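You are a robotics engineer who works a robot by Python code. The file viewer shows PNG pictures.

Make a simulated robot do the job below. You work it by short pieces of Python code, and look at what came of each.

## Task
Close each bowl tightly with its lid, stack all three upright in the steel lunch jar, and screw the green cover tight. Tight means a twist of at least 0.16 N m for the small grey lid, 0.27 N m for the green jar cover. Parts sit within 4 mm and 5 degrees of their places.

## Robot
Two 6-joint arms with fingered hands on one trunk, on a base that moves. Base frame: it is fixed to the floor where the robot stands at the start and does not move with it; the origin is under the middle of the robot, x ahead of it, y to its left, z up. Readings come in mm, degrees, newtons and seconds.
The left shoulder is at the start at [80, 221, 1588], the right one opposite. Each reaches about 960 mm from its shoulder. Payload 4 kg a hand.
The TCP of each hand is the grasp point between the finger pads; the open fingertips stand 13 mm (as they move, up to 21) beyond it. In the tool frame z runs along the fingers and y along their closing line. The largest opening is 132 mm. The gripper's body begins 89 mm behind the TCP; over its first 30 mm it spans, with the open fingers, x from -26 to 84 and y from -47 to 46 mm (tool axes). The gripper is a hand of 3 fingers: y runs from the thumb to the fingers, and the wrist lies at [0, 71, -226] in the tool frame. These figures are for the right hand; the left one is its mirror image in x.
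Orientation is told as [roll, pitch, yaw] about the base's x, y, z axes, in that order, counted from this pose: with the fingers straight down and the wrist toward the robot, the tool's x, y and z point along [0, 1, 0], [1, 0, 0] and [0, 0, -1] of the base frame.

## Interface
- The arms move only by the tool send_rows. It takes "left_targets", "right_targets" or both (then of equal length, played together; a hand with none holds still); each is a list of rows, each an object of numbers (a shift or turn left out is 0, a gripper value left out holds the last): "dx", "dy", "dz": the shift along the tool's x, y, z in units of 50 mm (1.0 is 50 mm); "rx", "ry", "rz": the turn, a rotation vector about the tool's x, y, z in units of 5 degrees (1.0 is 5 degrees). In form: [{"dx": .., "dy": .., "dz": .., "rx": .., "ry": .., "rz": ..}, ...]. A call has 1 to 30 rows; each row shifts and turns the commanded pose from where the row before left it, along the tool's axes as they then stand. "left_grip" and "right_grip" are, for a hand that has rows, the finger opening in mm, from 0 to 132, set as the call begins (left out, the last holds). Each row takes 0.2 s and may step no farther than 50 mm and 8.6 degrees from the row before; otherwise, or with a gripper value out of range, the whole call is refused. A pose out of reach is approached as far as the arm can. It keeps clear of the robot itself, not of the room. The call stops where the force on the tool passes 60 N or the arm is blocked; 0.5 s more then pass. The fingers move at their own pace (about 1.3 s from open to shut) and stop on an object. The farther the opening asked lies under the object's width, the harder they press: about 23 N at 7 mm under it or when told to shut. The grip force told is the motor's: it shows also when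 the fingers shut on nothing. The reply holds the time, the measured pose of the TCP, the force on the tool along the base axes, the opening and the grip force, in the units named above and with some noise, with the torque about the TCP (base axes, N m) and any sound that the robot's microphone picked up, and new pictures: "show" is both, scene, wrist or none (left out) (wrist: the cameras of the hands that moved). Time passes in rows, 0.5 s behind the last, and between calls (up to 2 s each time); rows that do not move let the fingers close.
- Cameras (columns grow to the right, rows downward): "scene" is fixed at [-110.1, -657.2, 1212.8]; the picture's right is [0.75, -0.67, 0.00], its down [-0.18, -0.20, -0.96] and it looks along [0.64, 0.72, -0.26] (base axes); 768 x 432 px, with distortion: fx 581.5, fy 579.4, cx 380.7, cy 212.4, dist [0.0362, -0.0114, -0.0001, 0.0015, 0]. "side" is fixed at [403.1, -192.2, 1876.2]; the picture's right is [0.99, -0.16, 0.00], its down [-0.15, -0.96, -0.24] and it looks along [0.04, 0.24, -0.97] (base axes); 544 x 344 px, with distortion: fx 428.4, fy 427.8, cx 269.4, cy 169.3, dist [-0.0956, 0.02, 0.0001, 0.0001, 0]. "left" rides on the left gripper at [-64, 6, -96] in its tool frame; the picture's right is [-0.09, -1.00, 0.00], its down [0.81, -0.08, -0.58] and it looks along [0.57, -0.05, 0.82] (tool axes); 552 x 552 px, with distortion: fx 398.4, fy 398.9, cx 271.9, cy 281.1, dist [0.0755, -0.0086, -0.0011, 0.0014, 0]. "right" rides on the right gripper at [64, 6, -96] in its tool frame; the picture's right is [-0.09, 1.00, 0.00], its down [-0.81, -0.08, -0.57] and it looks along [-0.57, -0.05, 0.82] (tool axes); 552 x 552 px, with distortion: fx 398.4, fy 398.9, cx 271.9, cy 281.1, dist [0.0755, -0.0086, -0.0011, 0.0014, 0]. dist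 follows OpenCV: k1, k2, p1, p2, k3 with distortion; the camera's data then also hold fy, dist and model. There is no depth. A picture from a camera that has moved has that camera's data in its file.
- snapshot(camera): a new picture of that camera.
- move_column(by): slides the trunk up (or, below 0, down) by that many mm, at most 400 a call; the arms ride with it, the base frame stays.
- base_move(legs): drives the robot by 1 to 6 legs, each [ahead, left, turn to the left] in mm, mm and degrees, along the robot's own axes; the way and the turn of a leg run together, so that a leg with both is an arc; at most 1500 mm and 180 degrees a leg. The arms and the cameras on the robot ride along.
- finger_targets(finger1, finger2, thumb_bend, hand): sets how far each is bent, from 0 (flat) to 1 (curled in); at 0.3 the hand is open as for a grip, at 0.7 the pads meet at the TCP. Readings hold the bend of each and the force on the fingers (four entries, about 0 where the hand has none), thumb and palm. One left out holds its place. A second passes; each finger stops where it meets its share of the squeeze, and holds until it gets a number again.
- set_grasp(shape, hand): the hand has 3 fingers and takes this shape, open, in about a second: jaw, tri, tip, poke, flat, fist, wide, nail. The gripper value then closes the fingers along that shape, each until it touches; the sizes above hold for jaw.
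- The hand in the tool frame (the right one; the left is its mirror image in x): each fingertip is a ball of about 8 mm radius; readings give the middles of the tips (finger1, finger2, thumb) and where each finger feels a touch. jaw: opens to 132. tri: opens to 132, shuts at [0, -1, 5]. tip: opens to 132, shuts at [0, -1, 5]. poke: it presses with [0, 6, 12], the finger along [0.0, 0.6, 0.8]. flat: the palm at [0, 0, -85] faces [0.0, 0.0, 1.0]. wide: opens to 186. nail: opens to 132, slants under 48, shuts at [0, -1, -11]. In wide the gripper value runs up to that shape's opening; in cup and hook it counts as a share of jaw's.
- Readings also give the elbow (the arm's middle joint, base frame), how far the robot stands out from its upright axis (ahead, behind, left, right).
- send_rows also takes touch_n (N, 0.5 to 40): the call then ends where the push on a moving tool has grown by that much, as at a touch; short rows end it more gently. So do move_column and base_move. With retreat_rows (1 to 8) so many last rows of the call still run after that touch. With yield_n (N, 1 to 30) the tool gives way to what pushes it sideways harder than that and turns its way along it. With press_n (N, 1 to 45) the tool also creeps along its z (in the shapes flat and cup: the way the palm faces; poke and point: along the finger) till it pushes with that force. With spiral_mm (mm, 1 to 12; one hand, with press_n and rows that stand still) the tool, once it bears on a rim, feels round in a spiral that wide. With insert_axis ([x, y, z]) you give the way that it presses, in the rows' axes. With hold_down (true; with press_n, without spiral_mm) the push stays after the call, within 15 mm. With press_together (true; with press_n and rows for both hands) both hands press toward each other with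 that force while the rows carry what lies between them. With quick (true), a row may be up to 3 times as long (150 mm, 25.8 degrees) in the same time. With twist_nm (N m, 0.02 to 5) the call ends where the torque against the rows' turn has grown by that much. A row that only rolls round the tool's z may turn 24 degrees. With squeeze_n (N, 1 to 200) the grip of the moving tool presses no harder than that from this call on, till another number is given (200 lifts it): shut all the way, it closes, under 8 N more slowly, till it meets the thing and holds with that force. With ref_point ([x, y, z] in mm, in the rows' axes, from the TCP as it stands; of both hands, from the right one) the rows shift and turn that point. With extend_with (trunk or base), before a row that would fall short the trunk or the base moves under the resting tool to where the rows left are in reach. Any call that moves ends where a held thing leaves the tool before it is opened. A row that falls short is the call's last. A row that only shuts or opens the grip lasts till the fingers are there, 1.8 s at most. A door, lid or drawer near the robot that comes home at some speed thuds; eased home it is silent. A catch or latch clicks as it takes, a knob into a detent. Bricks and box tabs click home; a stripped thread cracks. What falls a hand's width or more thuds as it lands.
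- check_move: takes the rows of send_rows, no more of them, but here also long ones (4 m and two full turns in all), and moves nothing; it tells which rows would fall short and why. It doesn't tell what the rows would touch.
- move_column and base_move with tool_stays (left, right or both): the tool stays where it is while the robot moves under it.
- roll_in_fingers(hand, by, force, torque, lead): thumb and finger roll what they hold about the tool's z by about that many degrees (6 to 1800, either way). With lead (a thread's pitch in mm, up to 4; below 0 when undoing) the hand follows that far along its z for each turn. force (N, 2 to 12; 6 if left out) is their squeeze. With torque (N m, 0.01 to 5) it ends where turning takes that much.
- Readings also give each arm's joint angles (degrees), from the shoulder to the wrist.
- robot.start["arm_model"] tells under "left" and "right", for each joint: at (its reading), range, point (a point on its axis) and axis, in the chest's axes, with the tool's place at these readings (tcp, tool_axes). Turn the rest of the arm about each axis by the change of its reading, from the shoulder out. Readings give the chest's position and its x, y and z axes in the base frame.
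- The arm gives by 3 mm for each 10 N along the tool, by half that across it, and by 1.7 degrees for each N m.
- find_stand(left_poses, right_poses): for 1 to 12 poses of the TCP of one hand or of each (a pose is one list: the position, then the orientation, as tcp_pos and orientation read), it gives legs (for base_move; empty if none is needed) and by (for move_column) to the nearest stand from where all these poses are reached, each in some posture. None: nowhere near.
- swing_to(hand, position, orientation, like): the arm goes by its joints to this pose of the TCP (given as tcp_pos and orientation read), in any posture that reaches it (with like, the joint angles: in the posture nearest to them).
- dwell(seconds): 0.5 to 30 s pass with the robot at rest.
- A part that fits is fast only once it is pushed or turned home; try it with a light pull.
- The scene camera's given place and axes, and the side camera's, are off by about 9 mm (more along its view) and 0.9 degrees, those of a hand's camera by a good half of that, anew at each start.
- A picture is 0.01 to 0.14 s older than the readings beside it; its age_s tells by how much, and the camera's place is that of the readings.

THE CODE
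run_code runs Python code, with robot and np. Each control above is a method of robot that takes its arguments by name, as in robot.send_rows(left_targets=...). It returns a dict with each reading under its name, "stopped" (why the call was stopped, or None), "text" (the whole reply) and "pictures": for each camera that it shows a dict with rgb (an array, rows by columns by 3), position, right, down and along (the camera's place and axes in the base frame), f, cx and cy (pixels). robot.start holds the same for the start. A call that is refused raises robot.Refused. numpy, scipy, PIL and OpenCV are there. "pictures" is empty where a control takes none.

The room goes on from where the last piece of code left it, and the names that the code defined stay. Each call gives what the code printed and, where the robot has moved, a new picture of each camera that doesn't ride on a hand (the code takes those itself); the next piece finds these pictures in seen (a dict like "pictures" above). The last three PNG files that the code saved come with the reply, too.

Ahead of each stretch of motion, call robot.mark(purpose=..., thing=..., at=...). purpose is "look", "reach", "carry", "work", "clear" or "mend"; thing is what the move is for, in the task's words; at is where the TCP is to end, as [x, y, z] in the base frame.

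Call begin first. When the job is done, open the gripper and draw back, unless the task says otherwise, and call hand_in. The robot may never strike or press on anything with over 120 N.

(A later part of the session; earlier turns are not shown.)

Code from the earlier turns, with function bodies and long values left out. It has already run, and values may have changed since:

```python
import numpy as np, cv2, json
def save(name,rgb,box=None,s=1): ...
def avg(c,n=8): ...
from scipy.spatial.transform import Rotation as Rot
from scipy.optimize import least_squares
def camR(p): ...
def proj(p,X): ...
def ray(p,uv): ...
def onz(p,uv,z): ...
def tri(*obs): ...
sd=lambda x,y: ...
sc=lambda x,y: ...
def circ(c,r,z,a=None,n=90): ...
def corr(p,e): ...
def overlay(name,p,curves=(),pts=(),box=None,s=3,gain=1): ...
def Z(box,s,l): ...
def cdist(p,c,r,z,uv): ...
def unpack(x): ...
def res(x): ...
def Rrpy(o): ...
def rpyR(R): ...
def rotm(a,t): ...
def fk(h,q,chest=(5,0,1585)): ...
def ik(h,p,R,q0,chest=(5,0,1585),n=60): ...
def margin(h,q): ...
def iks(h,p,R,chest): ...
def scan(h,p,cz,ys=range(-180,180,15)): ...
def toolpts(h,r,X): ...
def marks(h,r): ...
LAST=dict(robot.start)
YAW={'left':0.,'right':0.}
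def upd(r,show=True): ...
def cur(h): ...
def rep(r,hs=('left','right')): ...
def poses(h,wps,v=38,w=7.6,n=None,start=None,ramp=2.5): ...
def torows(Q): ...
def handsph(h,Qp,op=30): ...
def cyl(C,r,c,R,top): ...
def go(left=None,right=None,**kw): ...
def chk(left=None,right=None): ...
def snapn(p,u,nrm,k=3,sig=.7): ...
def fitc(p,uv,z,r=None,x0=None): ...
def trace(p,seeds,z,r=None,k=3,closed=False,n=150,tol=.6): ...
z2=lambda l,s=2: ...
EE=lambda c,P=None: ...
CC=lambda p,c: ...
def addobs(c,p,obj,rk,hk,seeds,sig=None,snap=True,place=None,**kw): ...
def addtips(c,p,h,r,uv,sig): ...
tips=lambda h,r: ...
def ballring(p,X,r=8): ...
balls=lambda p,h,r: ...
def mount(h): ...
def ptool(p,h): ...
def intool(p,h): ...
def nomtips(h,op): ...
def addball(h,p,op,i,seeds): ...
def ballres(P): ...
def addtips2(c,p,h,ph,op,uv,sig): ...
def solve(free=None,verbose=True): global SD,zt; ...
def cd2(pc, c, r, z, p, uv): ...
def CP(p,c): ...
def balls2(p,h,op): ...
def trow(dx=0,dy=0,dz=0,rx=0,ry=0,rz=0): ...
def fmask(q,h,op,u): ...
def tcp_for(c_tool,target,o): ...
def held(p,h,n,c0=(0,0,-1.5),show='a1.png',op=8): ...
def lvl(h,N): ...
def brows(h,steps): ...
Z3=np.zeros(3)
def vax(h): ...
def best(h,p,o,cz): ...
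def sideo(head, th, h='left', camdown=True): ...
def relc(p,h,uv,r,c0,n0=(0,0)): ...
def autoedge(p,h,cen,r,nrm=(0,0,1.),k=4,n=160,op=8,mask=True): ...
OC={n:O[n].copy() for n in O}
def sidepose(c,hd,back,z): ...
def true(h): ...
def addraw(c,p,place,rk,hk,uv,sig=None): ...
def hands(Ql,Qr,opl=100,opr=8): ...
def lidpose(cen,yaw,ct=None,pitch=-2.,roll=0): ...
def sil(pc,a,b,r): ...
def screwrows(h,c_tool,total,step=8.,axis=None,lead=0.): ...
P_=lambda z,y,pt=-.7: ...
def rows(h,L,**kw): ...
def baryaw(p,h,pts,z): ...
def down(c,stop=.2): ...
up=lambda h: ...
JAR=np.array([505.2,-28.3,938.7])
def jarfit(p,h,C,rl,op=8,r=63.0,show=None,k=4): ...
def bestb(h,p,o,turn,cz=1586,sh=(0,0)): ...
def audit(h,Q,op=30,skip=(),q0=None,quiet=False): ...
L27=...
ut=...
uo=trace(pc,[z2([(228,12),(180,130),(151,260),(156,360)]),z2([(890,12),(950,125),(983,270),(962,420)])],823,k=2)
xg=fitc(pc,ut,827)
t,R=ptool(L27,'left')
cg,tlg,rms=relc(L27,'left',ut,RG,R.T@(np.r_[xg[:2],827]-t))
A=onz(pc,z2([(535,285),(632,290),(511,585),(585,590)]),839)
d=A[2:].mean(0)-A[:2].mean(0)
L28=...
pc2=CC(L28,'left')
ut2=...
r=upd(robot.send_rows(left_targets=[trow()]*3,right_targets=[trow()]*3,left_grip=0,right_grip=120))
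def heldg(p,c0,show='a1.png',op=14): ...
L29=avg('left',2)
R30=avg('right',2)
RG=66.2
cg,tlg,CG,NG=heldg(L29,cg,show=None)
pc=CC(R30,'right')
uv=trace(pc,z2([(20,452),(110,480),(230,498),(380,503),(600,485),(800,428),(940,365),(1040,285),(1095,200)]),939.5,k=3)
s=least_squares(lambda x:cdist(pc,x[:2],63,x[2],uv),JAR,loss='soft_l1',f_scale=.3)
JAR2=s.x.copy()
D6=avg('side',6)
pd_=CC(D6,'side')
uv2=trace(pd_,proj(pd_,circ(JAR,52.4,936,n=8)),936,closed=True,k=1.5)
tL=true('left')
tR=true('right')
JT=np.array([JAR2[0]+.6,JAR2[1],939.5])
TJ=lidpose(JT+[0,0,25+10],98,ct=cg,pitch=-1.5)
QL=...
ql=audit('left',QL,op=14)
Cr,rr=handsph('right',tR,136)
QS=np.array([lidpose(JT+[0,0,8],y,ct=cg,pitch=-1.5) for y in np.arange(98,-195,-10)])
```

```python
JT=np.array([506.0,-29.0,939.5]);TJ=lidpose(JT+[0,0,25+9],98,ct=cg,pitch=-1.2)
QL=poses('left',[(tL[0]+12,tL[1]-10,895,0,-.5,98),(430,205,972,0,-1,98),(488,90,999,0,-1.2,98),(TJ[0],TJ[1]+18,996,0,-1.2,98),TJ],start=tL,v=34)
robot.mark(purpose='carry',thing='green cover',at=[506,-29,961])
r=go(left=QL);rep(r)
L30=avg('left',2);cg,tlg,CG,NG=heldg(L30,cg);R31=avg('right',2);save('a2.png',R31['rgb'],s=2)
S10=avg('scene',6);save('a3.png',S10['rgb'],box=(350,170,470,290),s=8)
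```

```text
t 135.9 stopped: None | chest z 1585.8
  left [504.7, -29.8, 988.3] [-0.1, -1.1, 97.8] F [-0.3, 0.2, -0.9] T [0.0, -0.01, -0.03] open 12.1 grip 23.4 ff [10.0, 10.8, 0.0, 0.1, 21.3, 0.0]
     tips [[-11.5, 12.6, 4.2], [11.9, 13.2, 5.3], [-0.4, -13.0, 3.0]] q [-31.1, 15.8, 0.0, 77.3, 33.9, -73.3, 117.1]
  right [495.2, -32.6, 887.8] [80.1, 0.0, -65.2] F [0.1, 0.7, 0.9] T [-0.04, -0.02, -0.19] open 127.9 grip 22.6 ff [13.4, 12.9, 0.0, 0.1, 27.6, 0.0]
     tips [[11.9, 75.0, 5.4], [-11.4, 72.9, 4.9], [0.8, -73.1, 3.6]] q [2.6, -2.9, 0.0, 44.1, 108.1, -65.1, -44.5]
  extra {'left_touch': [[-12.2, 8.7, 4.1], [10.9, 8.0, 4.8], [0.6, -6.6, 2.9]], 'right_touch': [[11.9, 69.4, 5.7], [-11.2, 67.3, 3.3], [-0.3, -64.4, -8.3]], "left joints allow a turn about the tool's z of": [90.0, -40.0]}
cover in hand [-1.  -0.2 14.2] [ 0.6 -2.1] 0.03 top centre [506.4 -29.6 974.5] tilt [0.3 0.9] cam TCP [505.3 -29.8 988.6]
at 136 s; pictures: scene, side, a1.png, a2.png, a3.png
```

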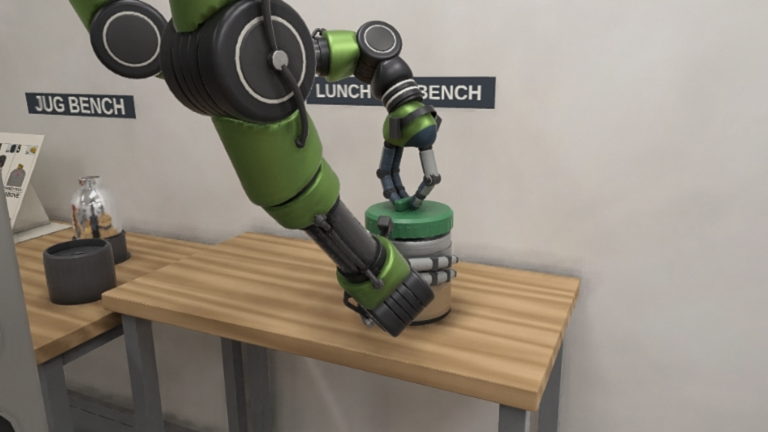

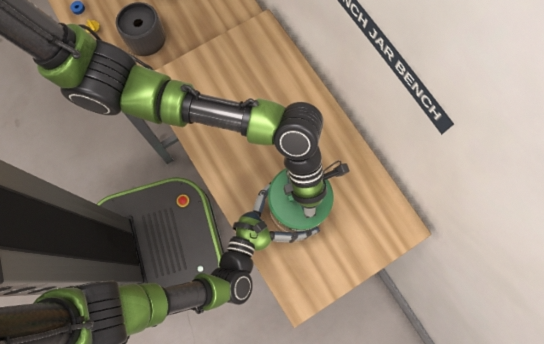

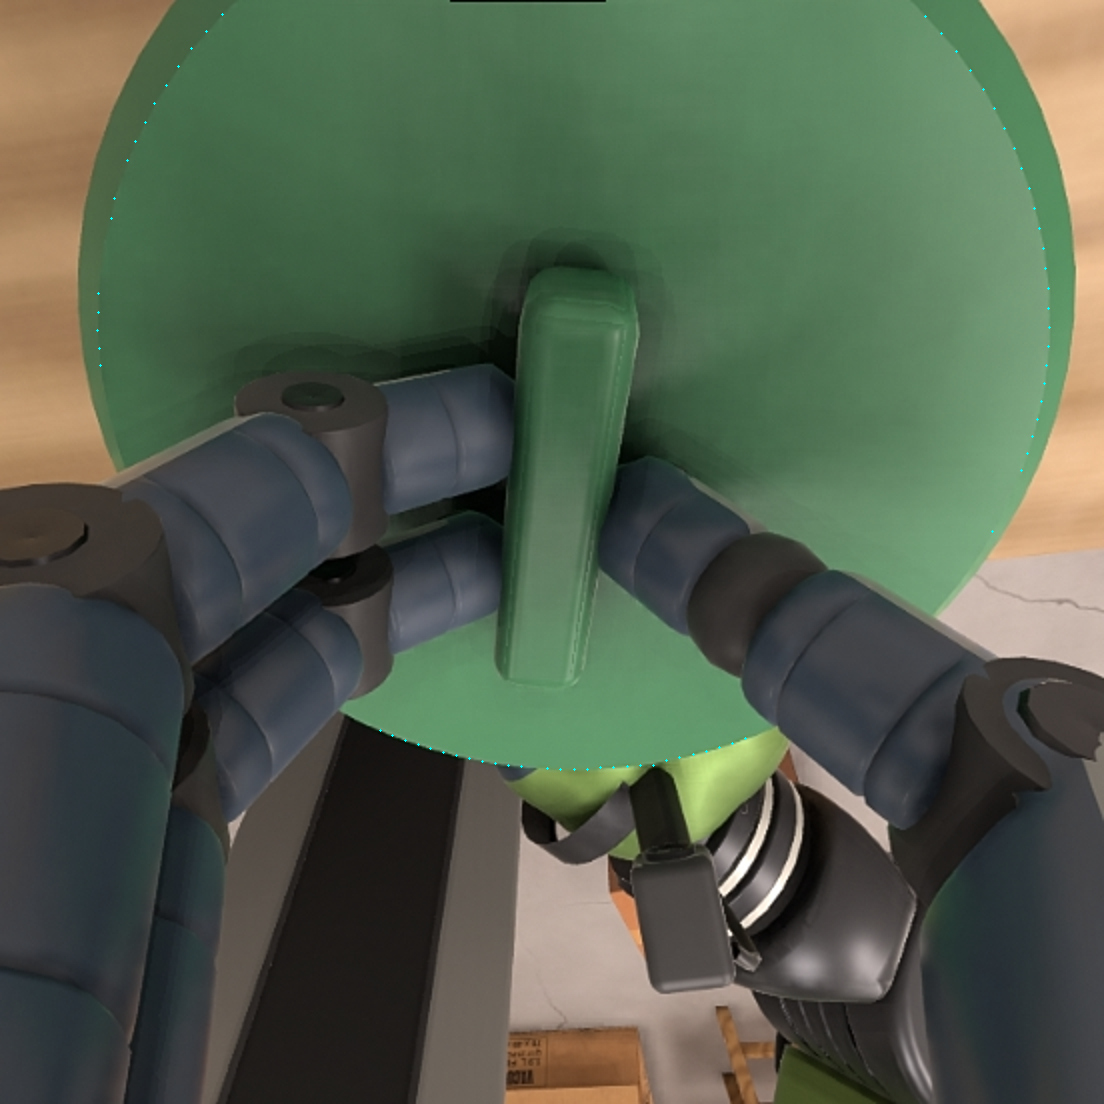

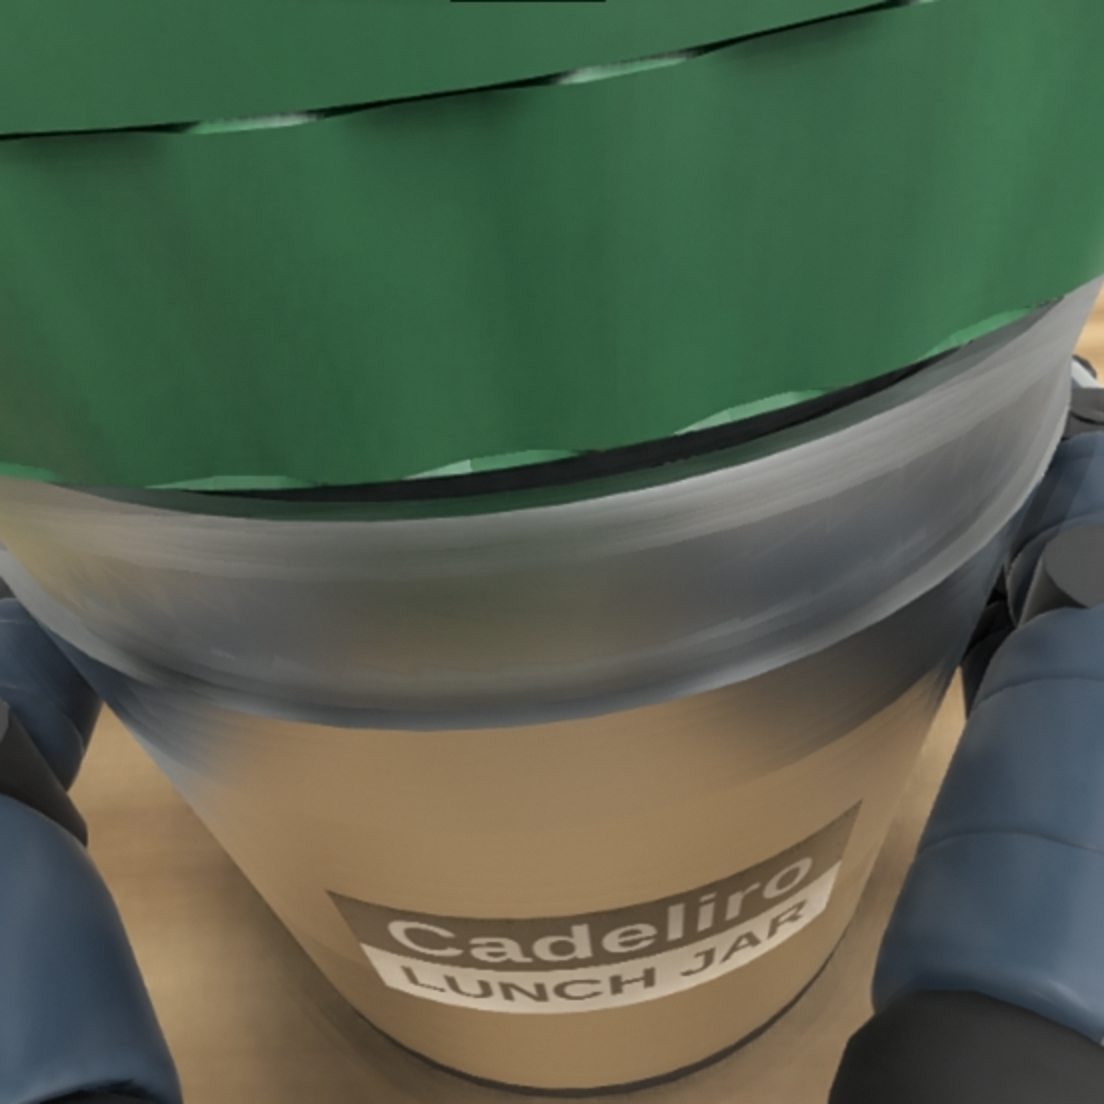

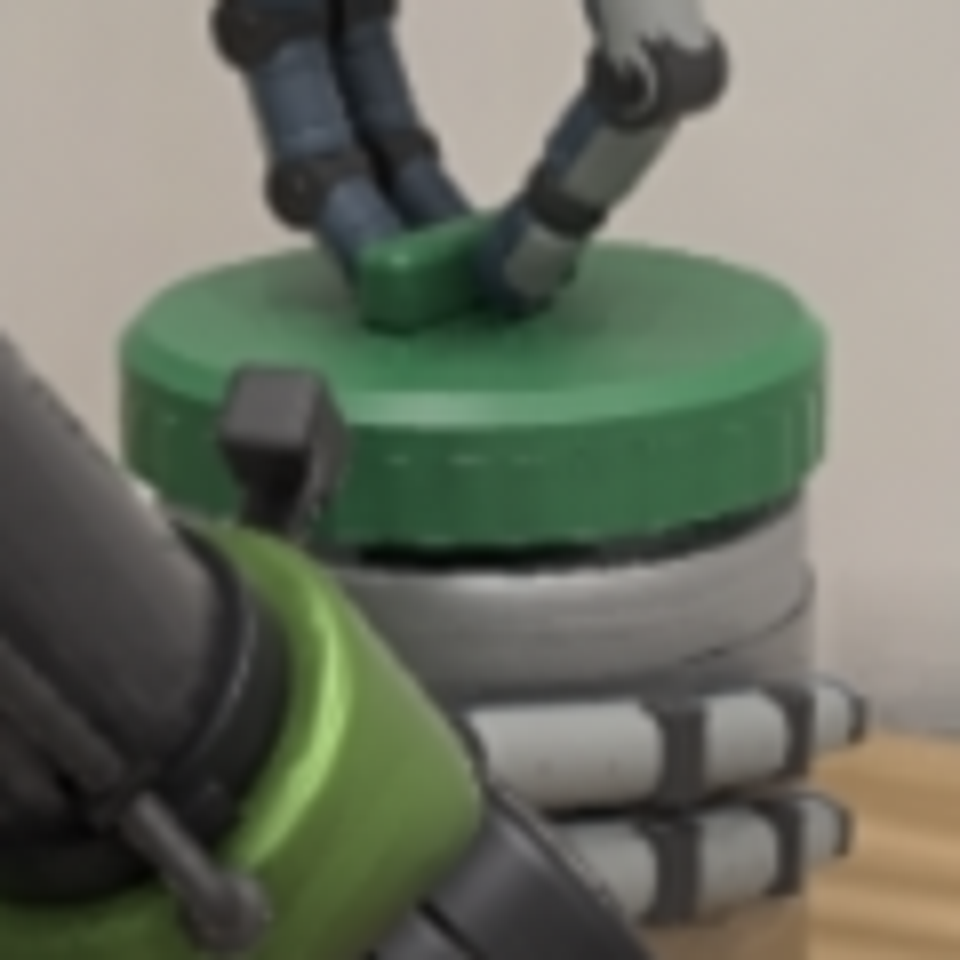

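```python
pc=CC(R31,'right');sk=z2([(55,484),(145,487),(310,486),(400,479),(590,452),(675,434),(835,388),(910,362),(1065,294)])
print('skirt',fitc(pc,sk,CG[2]-25,71),least_squares(lambda x:cdist(pc,x[:2],71,x[2],sk),[505,-29,949]).x)
rm=z2([(120,503),(250,517),(400,520),(600,500),(800,442),(950,378)]);print('rim outer',fitc(pc,rm,939.4,65.2))
rv=lvl('left',NG);Bc=CG-20*NG;Rn=Rot.from_rotvec(np.radians(Rrpy(LAST['left_orientation'])@rv));t=ptool(L30,'left')[0];Bn=t+Rn.apply(Bc-t);d=JT[:2]-Bn[:2];print(rv,Bn,d)
r=rows('left',brows('left',[((*(d/2),-2),rv/2)]*2+[((0,0,-3),Z3)]*6+[((0,0,-2),Z3)]*5),touch_n=3.5)
L31=avg('left',2);cg,tlg,CG,NG=heldg(L31,cg,show=None);R32=avg('right',2);save('a2.png',R32['rgb'],s=2)
S10=avg('scene',6);save('a3.png',S10['rgb'],box=(350,170,470,290),s=8)
```

```text
skirt [501.6 -29.1  71. ] [502.  -29.  949.1]
rim outer [504.9 -29.9  65.2]
[-0.8 -0.4 -0. ] [506.4 -29.4 954.5] [-0.4  0.4]
t 138.1 stopped: stopped in row 9 (left hand): the force on the tool changed by as much as was asked; the commanded pose now lies on the row's line, as far along as the tool got | chest z 1586.6
  left [505.4, -30.7, 970.4] [-0.6, -2.1, 97.8] F [1.9, -1.6, -2.9] T [0.05, 0.0, -0.03] open 12.1 grip 23.4 ff [9.6, 10.9, 0.0, 0.0, 22.7, 0.0]
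     tips [[-11.5, 12.6, 4.2], [11.7, 11.3, 5.8], [-0.4, -13.0, 3.0]] q [-31.5, 16.2, 0.0, 73.9, 33.4, -70.7, 115.8]
  extra {'left_touch': [[-12.0, 6.9, 4.5], [11.0, 6.2, 3.9], [-0.3, -6.4, 3.5]], 'right_touch': [[11.5, 69.2, 4.5], [-11.9, 67.9, 3.9], [-0.7, -63.8, -7.4]], "left joints allow a turn about the tool's z of": [300.0, -40.0], 'stopped in row 9 (left hand)': "the force on the tool changed by as much as was asked; the commanded pose now lies on the row's line, as far along as the tool got"}
cover in hand [-1.9  1.6 12.7] [-0.6 -3.4] 0.04 top centre [507.4 -27.9 958.1] tilt [-1.4  1.2] cam TCP [505.7 -30.2 970.7]
at 138 s; pictures: scene, side, a2.png, a3.png
```

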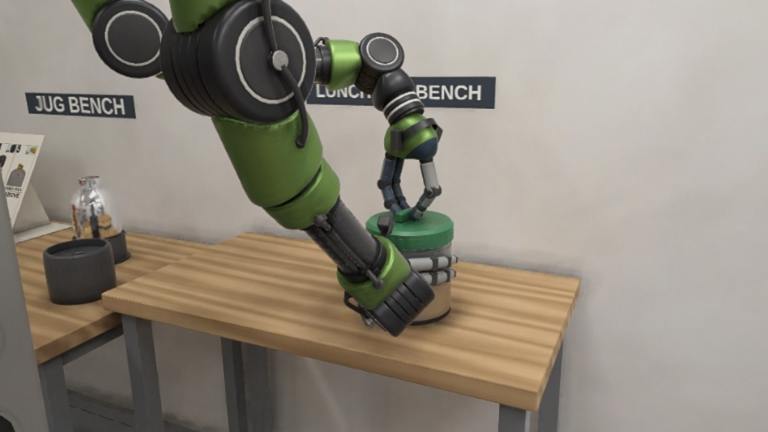

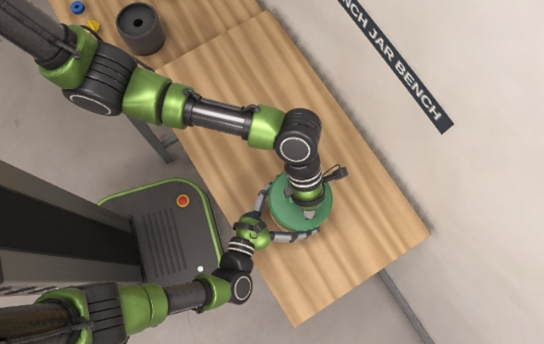

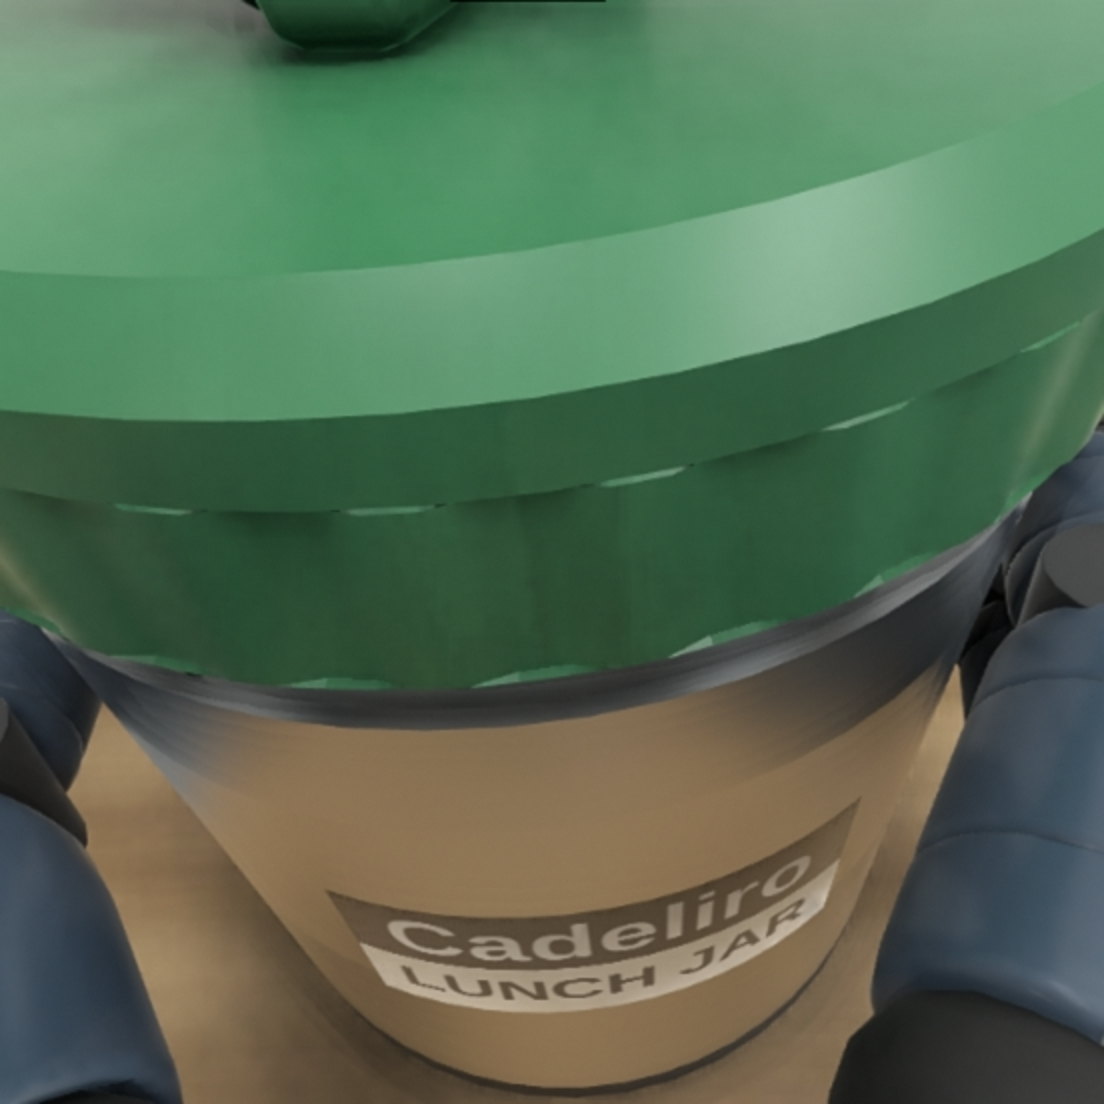

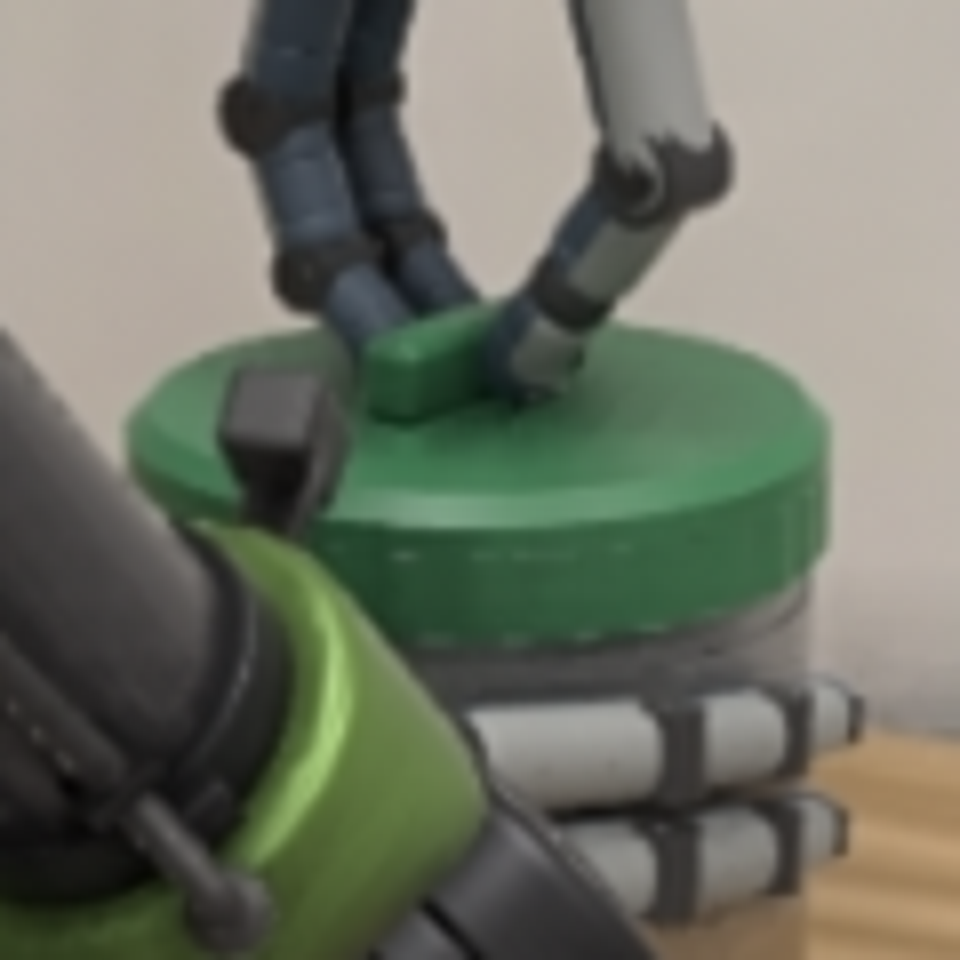

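```python
import inspect
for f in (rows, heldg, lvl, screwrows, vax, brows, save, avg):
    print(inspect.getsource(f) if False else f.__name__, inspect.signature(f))
ps=avg('scene',4); pr=avg('right',4); pl=avg('left',4)
print(type(ps), ps.keys() if isinstance(ps,dict) else None)
save('s.png',ps['rgb'],None,1) if False else None
from PIL import Image
Image.fromarray(np.clip(pr['rgb'],0,255).astype(np.uint8)).resize((1104,1104),Image.LANCZOS).save('r.png')
Image.fromarray(np.clip(pl['rgb'],0,255).astype(np.uint8)).resize((1104,1104),Image.LANCZOS).save('l.png')
Image.fromarray(np.clip(ps['rgb'],0,255).astype(np.uint8)).resize((1536,864),Image.LANCZOS).save('s.png')
print(LAST.get('text'))
```

```text
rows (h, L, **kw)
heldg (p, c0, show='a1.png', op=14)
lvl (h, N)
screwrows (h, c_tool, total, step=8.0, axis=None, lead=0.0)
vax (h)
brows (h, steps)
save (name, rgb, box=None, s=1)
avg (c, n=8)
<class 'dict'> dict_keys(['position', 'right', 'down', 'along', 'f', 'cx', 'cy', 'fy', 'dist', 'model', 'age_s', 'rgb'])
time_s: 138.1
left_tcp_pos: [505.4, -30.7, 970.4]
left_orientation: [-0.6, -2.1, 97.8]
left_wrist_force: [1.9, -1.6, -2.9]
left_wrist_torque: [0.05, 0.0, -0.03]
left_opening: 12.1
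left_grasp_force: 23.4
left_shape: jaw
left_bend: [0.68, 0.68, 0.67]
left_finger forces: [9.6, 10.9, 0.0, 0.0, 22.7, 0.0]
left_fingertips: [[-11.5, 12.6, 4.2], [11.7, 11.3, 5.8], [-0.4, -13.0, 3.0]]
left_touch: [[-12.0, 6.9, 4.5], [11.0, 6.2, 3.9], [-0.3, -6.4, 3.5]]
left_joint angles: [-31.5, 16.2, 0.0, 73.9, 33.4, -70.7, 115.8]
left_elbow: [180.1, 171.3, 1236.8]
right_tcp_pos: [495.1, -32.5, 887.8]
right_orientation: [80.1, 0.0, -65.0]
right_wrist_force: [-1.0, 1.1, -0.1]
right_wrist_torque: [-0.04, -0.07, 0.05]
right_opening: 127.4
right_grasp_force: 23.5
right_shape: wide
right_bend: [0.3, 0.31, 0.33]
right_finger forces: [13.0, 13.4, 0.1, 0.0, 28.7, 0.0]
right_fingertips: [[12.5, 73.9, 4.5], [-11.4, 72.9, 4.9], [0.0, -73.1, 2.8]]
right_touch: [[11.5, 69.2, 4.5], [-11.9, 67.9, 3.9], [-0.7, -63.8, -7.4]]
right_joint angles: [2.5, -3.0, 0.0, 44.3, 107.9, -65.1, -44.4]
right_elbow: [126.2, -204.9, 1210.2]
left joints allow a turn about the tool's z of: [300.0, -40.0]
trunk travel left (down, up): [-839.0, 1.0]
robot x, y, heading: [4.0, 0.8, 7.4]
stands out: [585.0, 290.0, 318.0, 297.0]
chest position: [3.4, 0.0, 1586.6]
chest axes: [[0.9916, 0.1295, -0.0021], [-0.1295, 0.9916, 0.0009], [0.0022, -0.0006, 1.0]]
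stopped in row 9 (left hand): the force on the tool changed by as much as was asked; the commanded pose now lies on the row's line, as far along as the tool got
at 138 s; pictures: r.png, l.png, s.png
```

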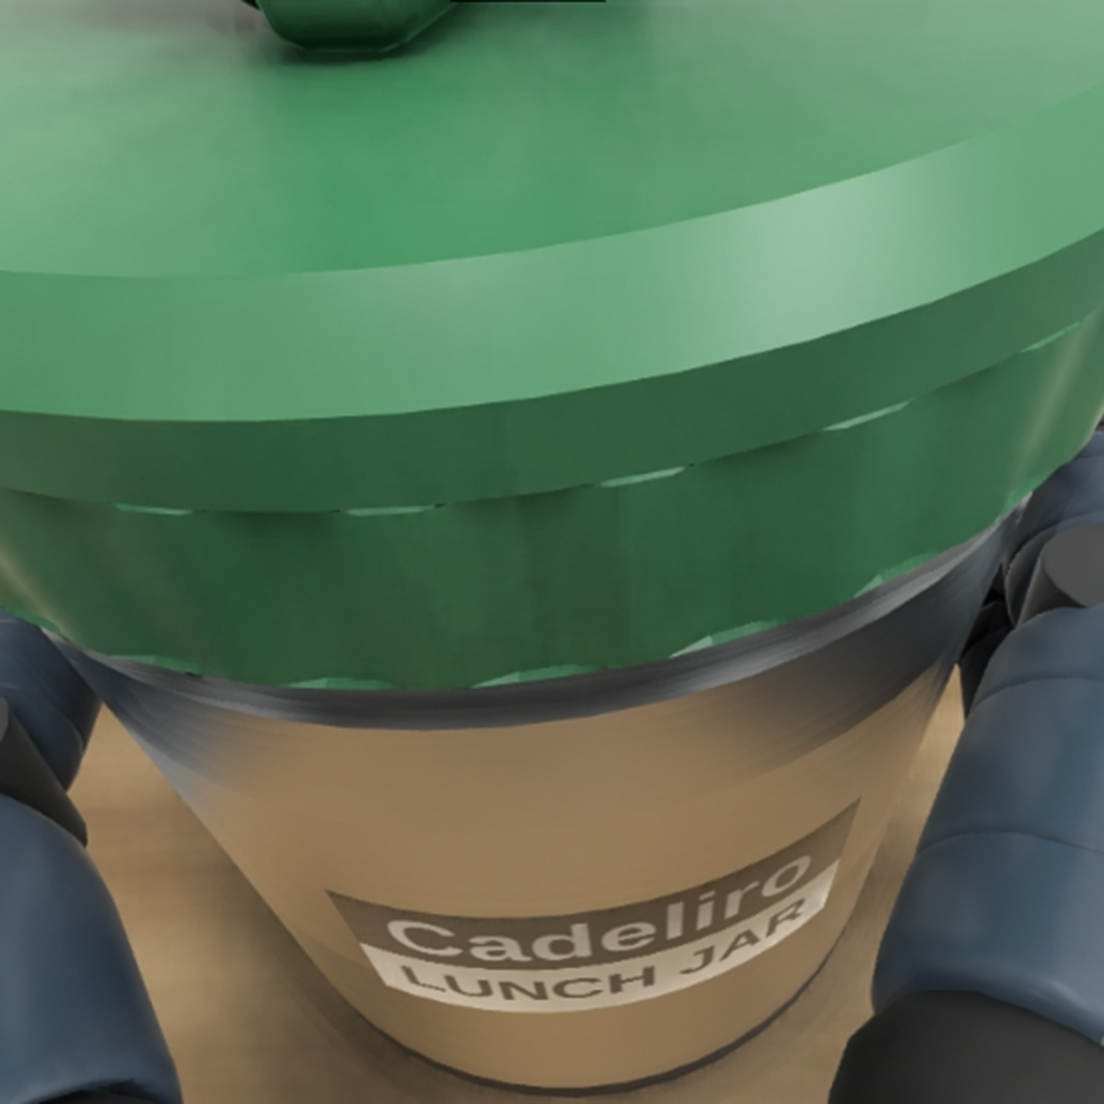

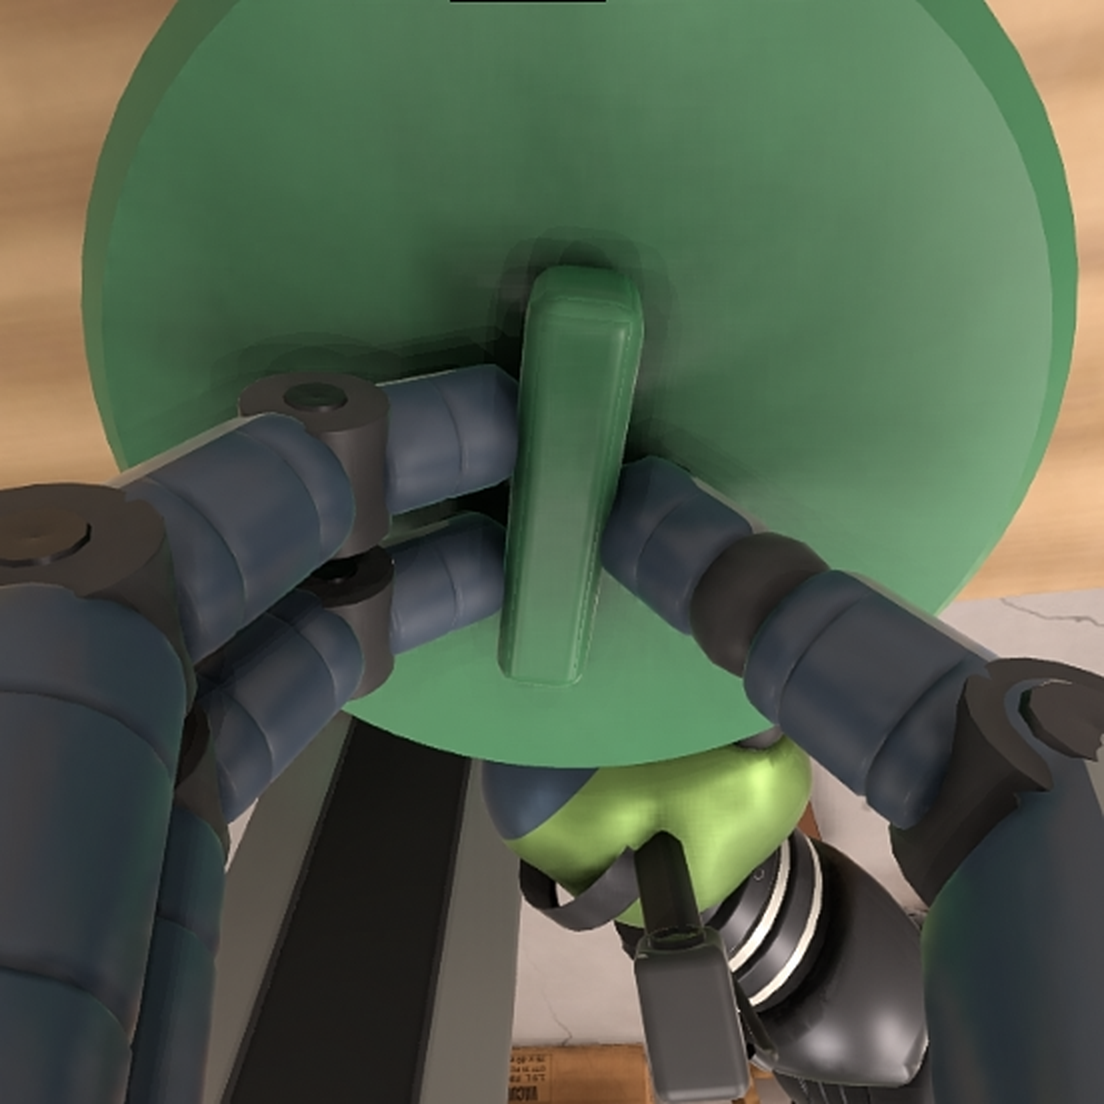

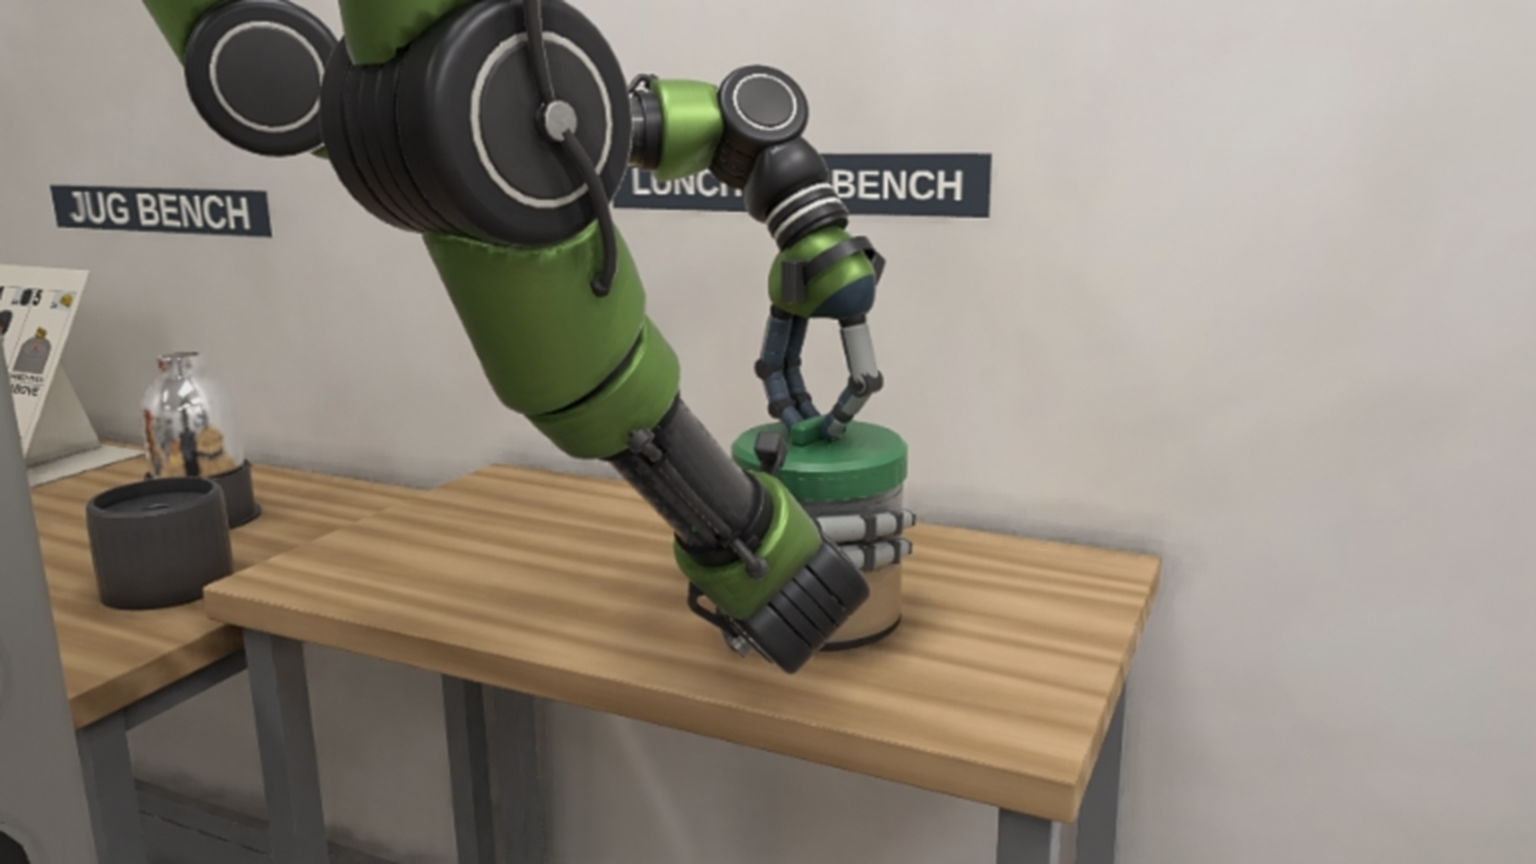

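```python
ps=avg('scene',10)
im=Image.fromarray(np.clip(ps['rgb'],0,255).astype(np.uint8)).crop((355,195,475,275)).resize((1440,960),Image.BICUBIC); im.save('s.png')
import dis
c,tl,C,N=heldg(pl,cg)
print(c,tl,C,N)
print(lvl('left',N), vax('left'))
print(cur('left'), true('left'))
print(YAW)
print(screwrows('left',c,16,8))
```

```text
cover in hand [-3.9  2.9 13.9] [ 1.9 -4.9] 0.04 top centre [509.2 -26.2 957. ] tilt [0.9 3. ] cam TCP [505.7 -30.2 970.7]
[-3.9  2.9 13.9] [ 1.9 -4.9] [509.2 -26.2 957. ] [0.  0.1 1. ]
[-2.9 -1.3 -0. ] [0.0105, -0.0366, 0.9993]
[505.4 -30.7 970.4  -0.6  -2.1  97.8] [505.7 -30.2 970.7  -0.6  -2.   97.9]
{'left': np.float64(97.80000000000001), 'right': np.float64(-65.0)}
[{'dx': 0.008793906374432598, 'dy': 0.011783310849512629, 'dz': 0.00034000514782604795, 'rx': 0.016743601921415604, 'ry': -0.05862993393049003, 'rz': 1.5988377599500214}, {'dx': 0.008793906374432598, 'dy': 0.011783310849512629, 'dz': 0.00034000514782604795, 'rx': 0.016743601921415604, 'ry': -0.05862993393049003, 'rz': 1.5988377599500214}]
at 138 s; pictures: s.png, a1.png
```

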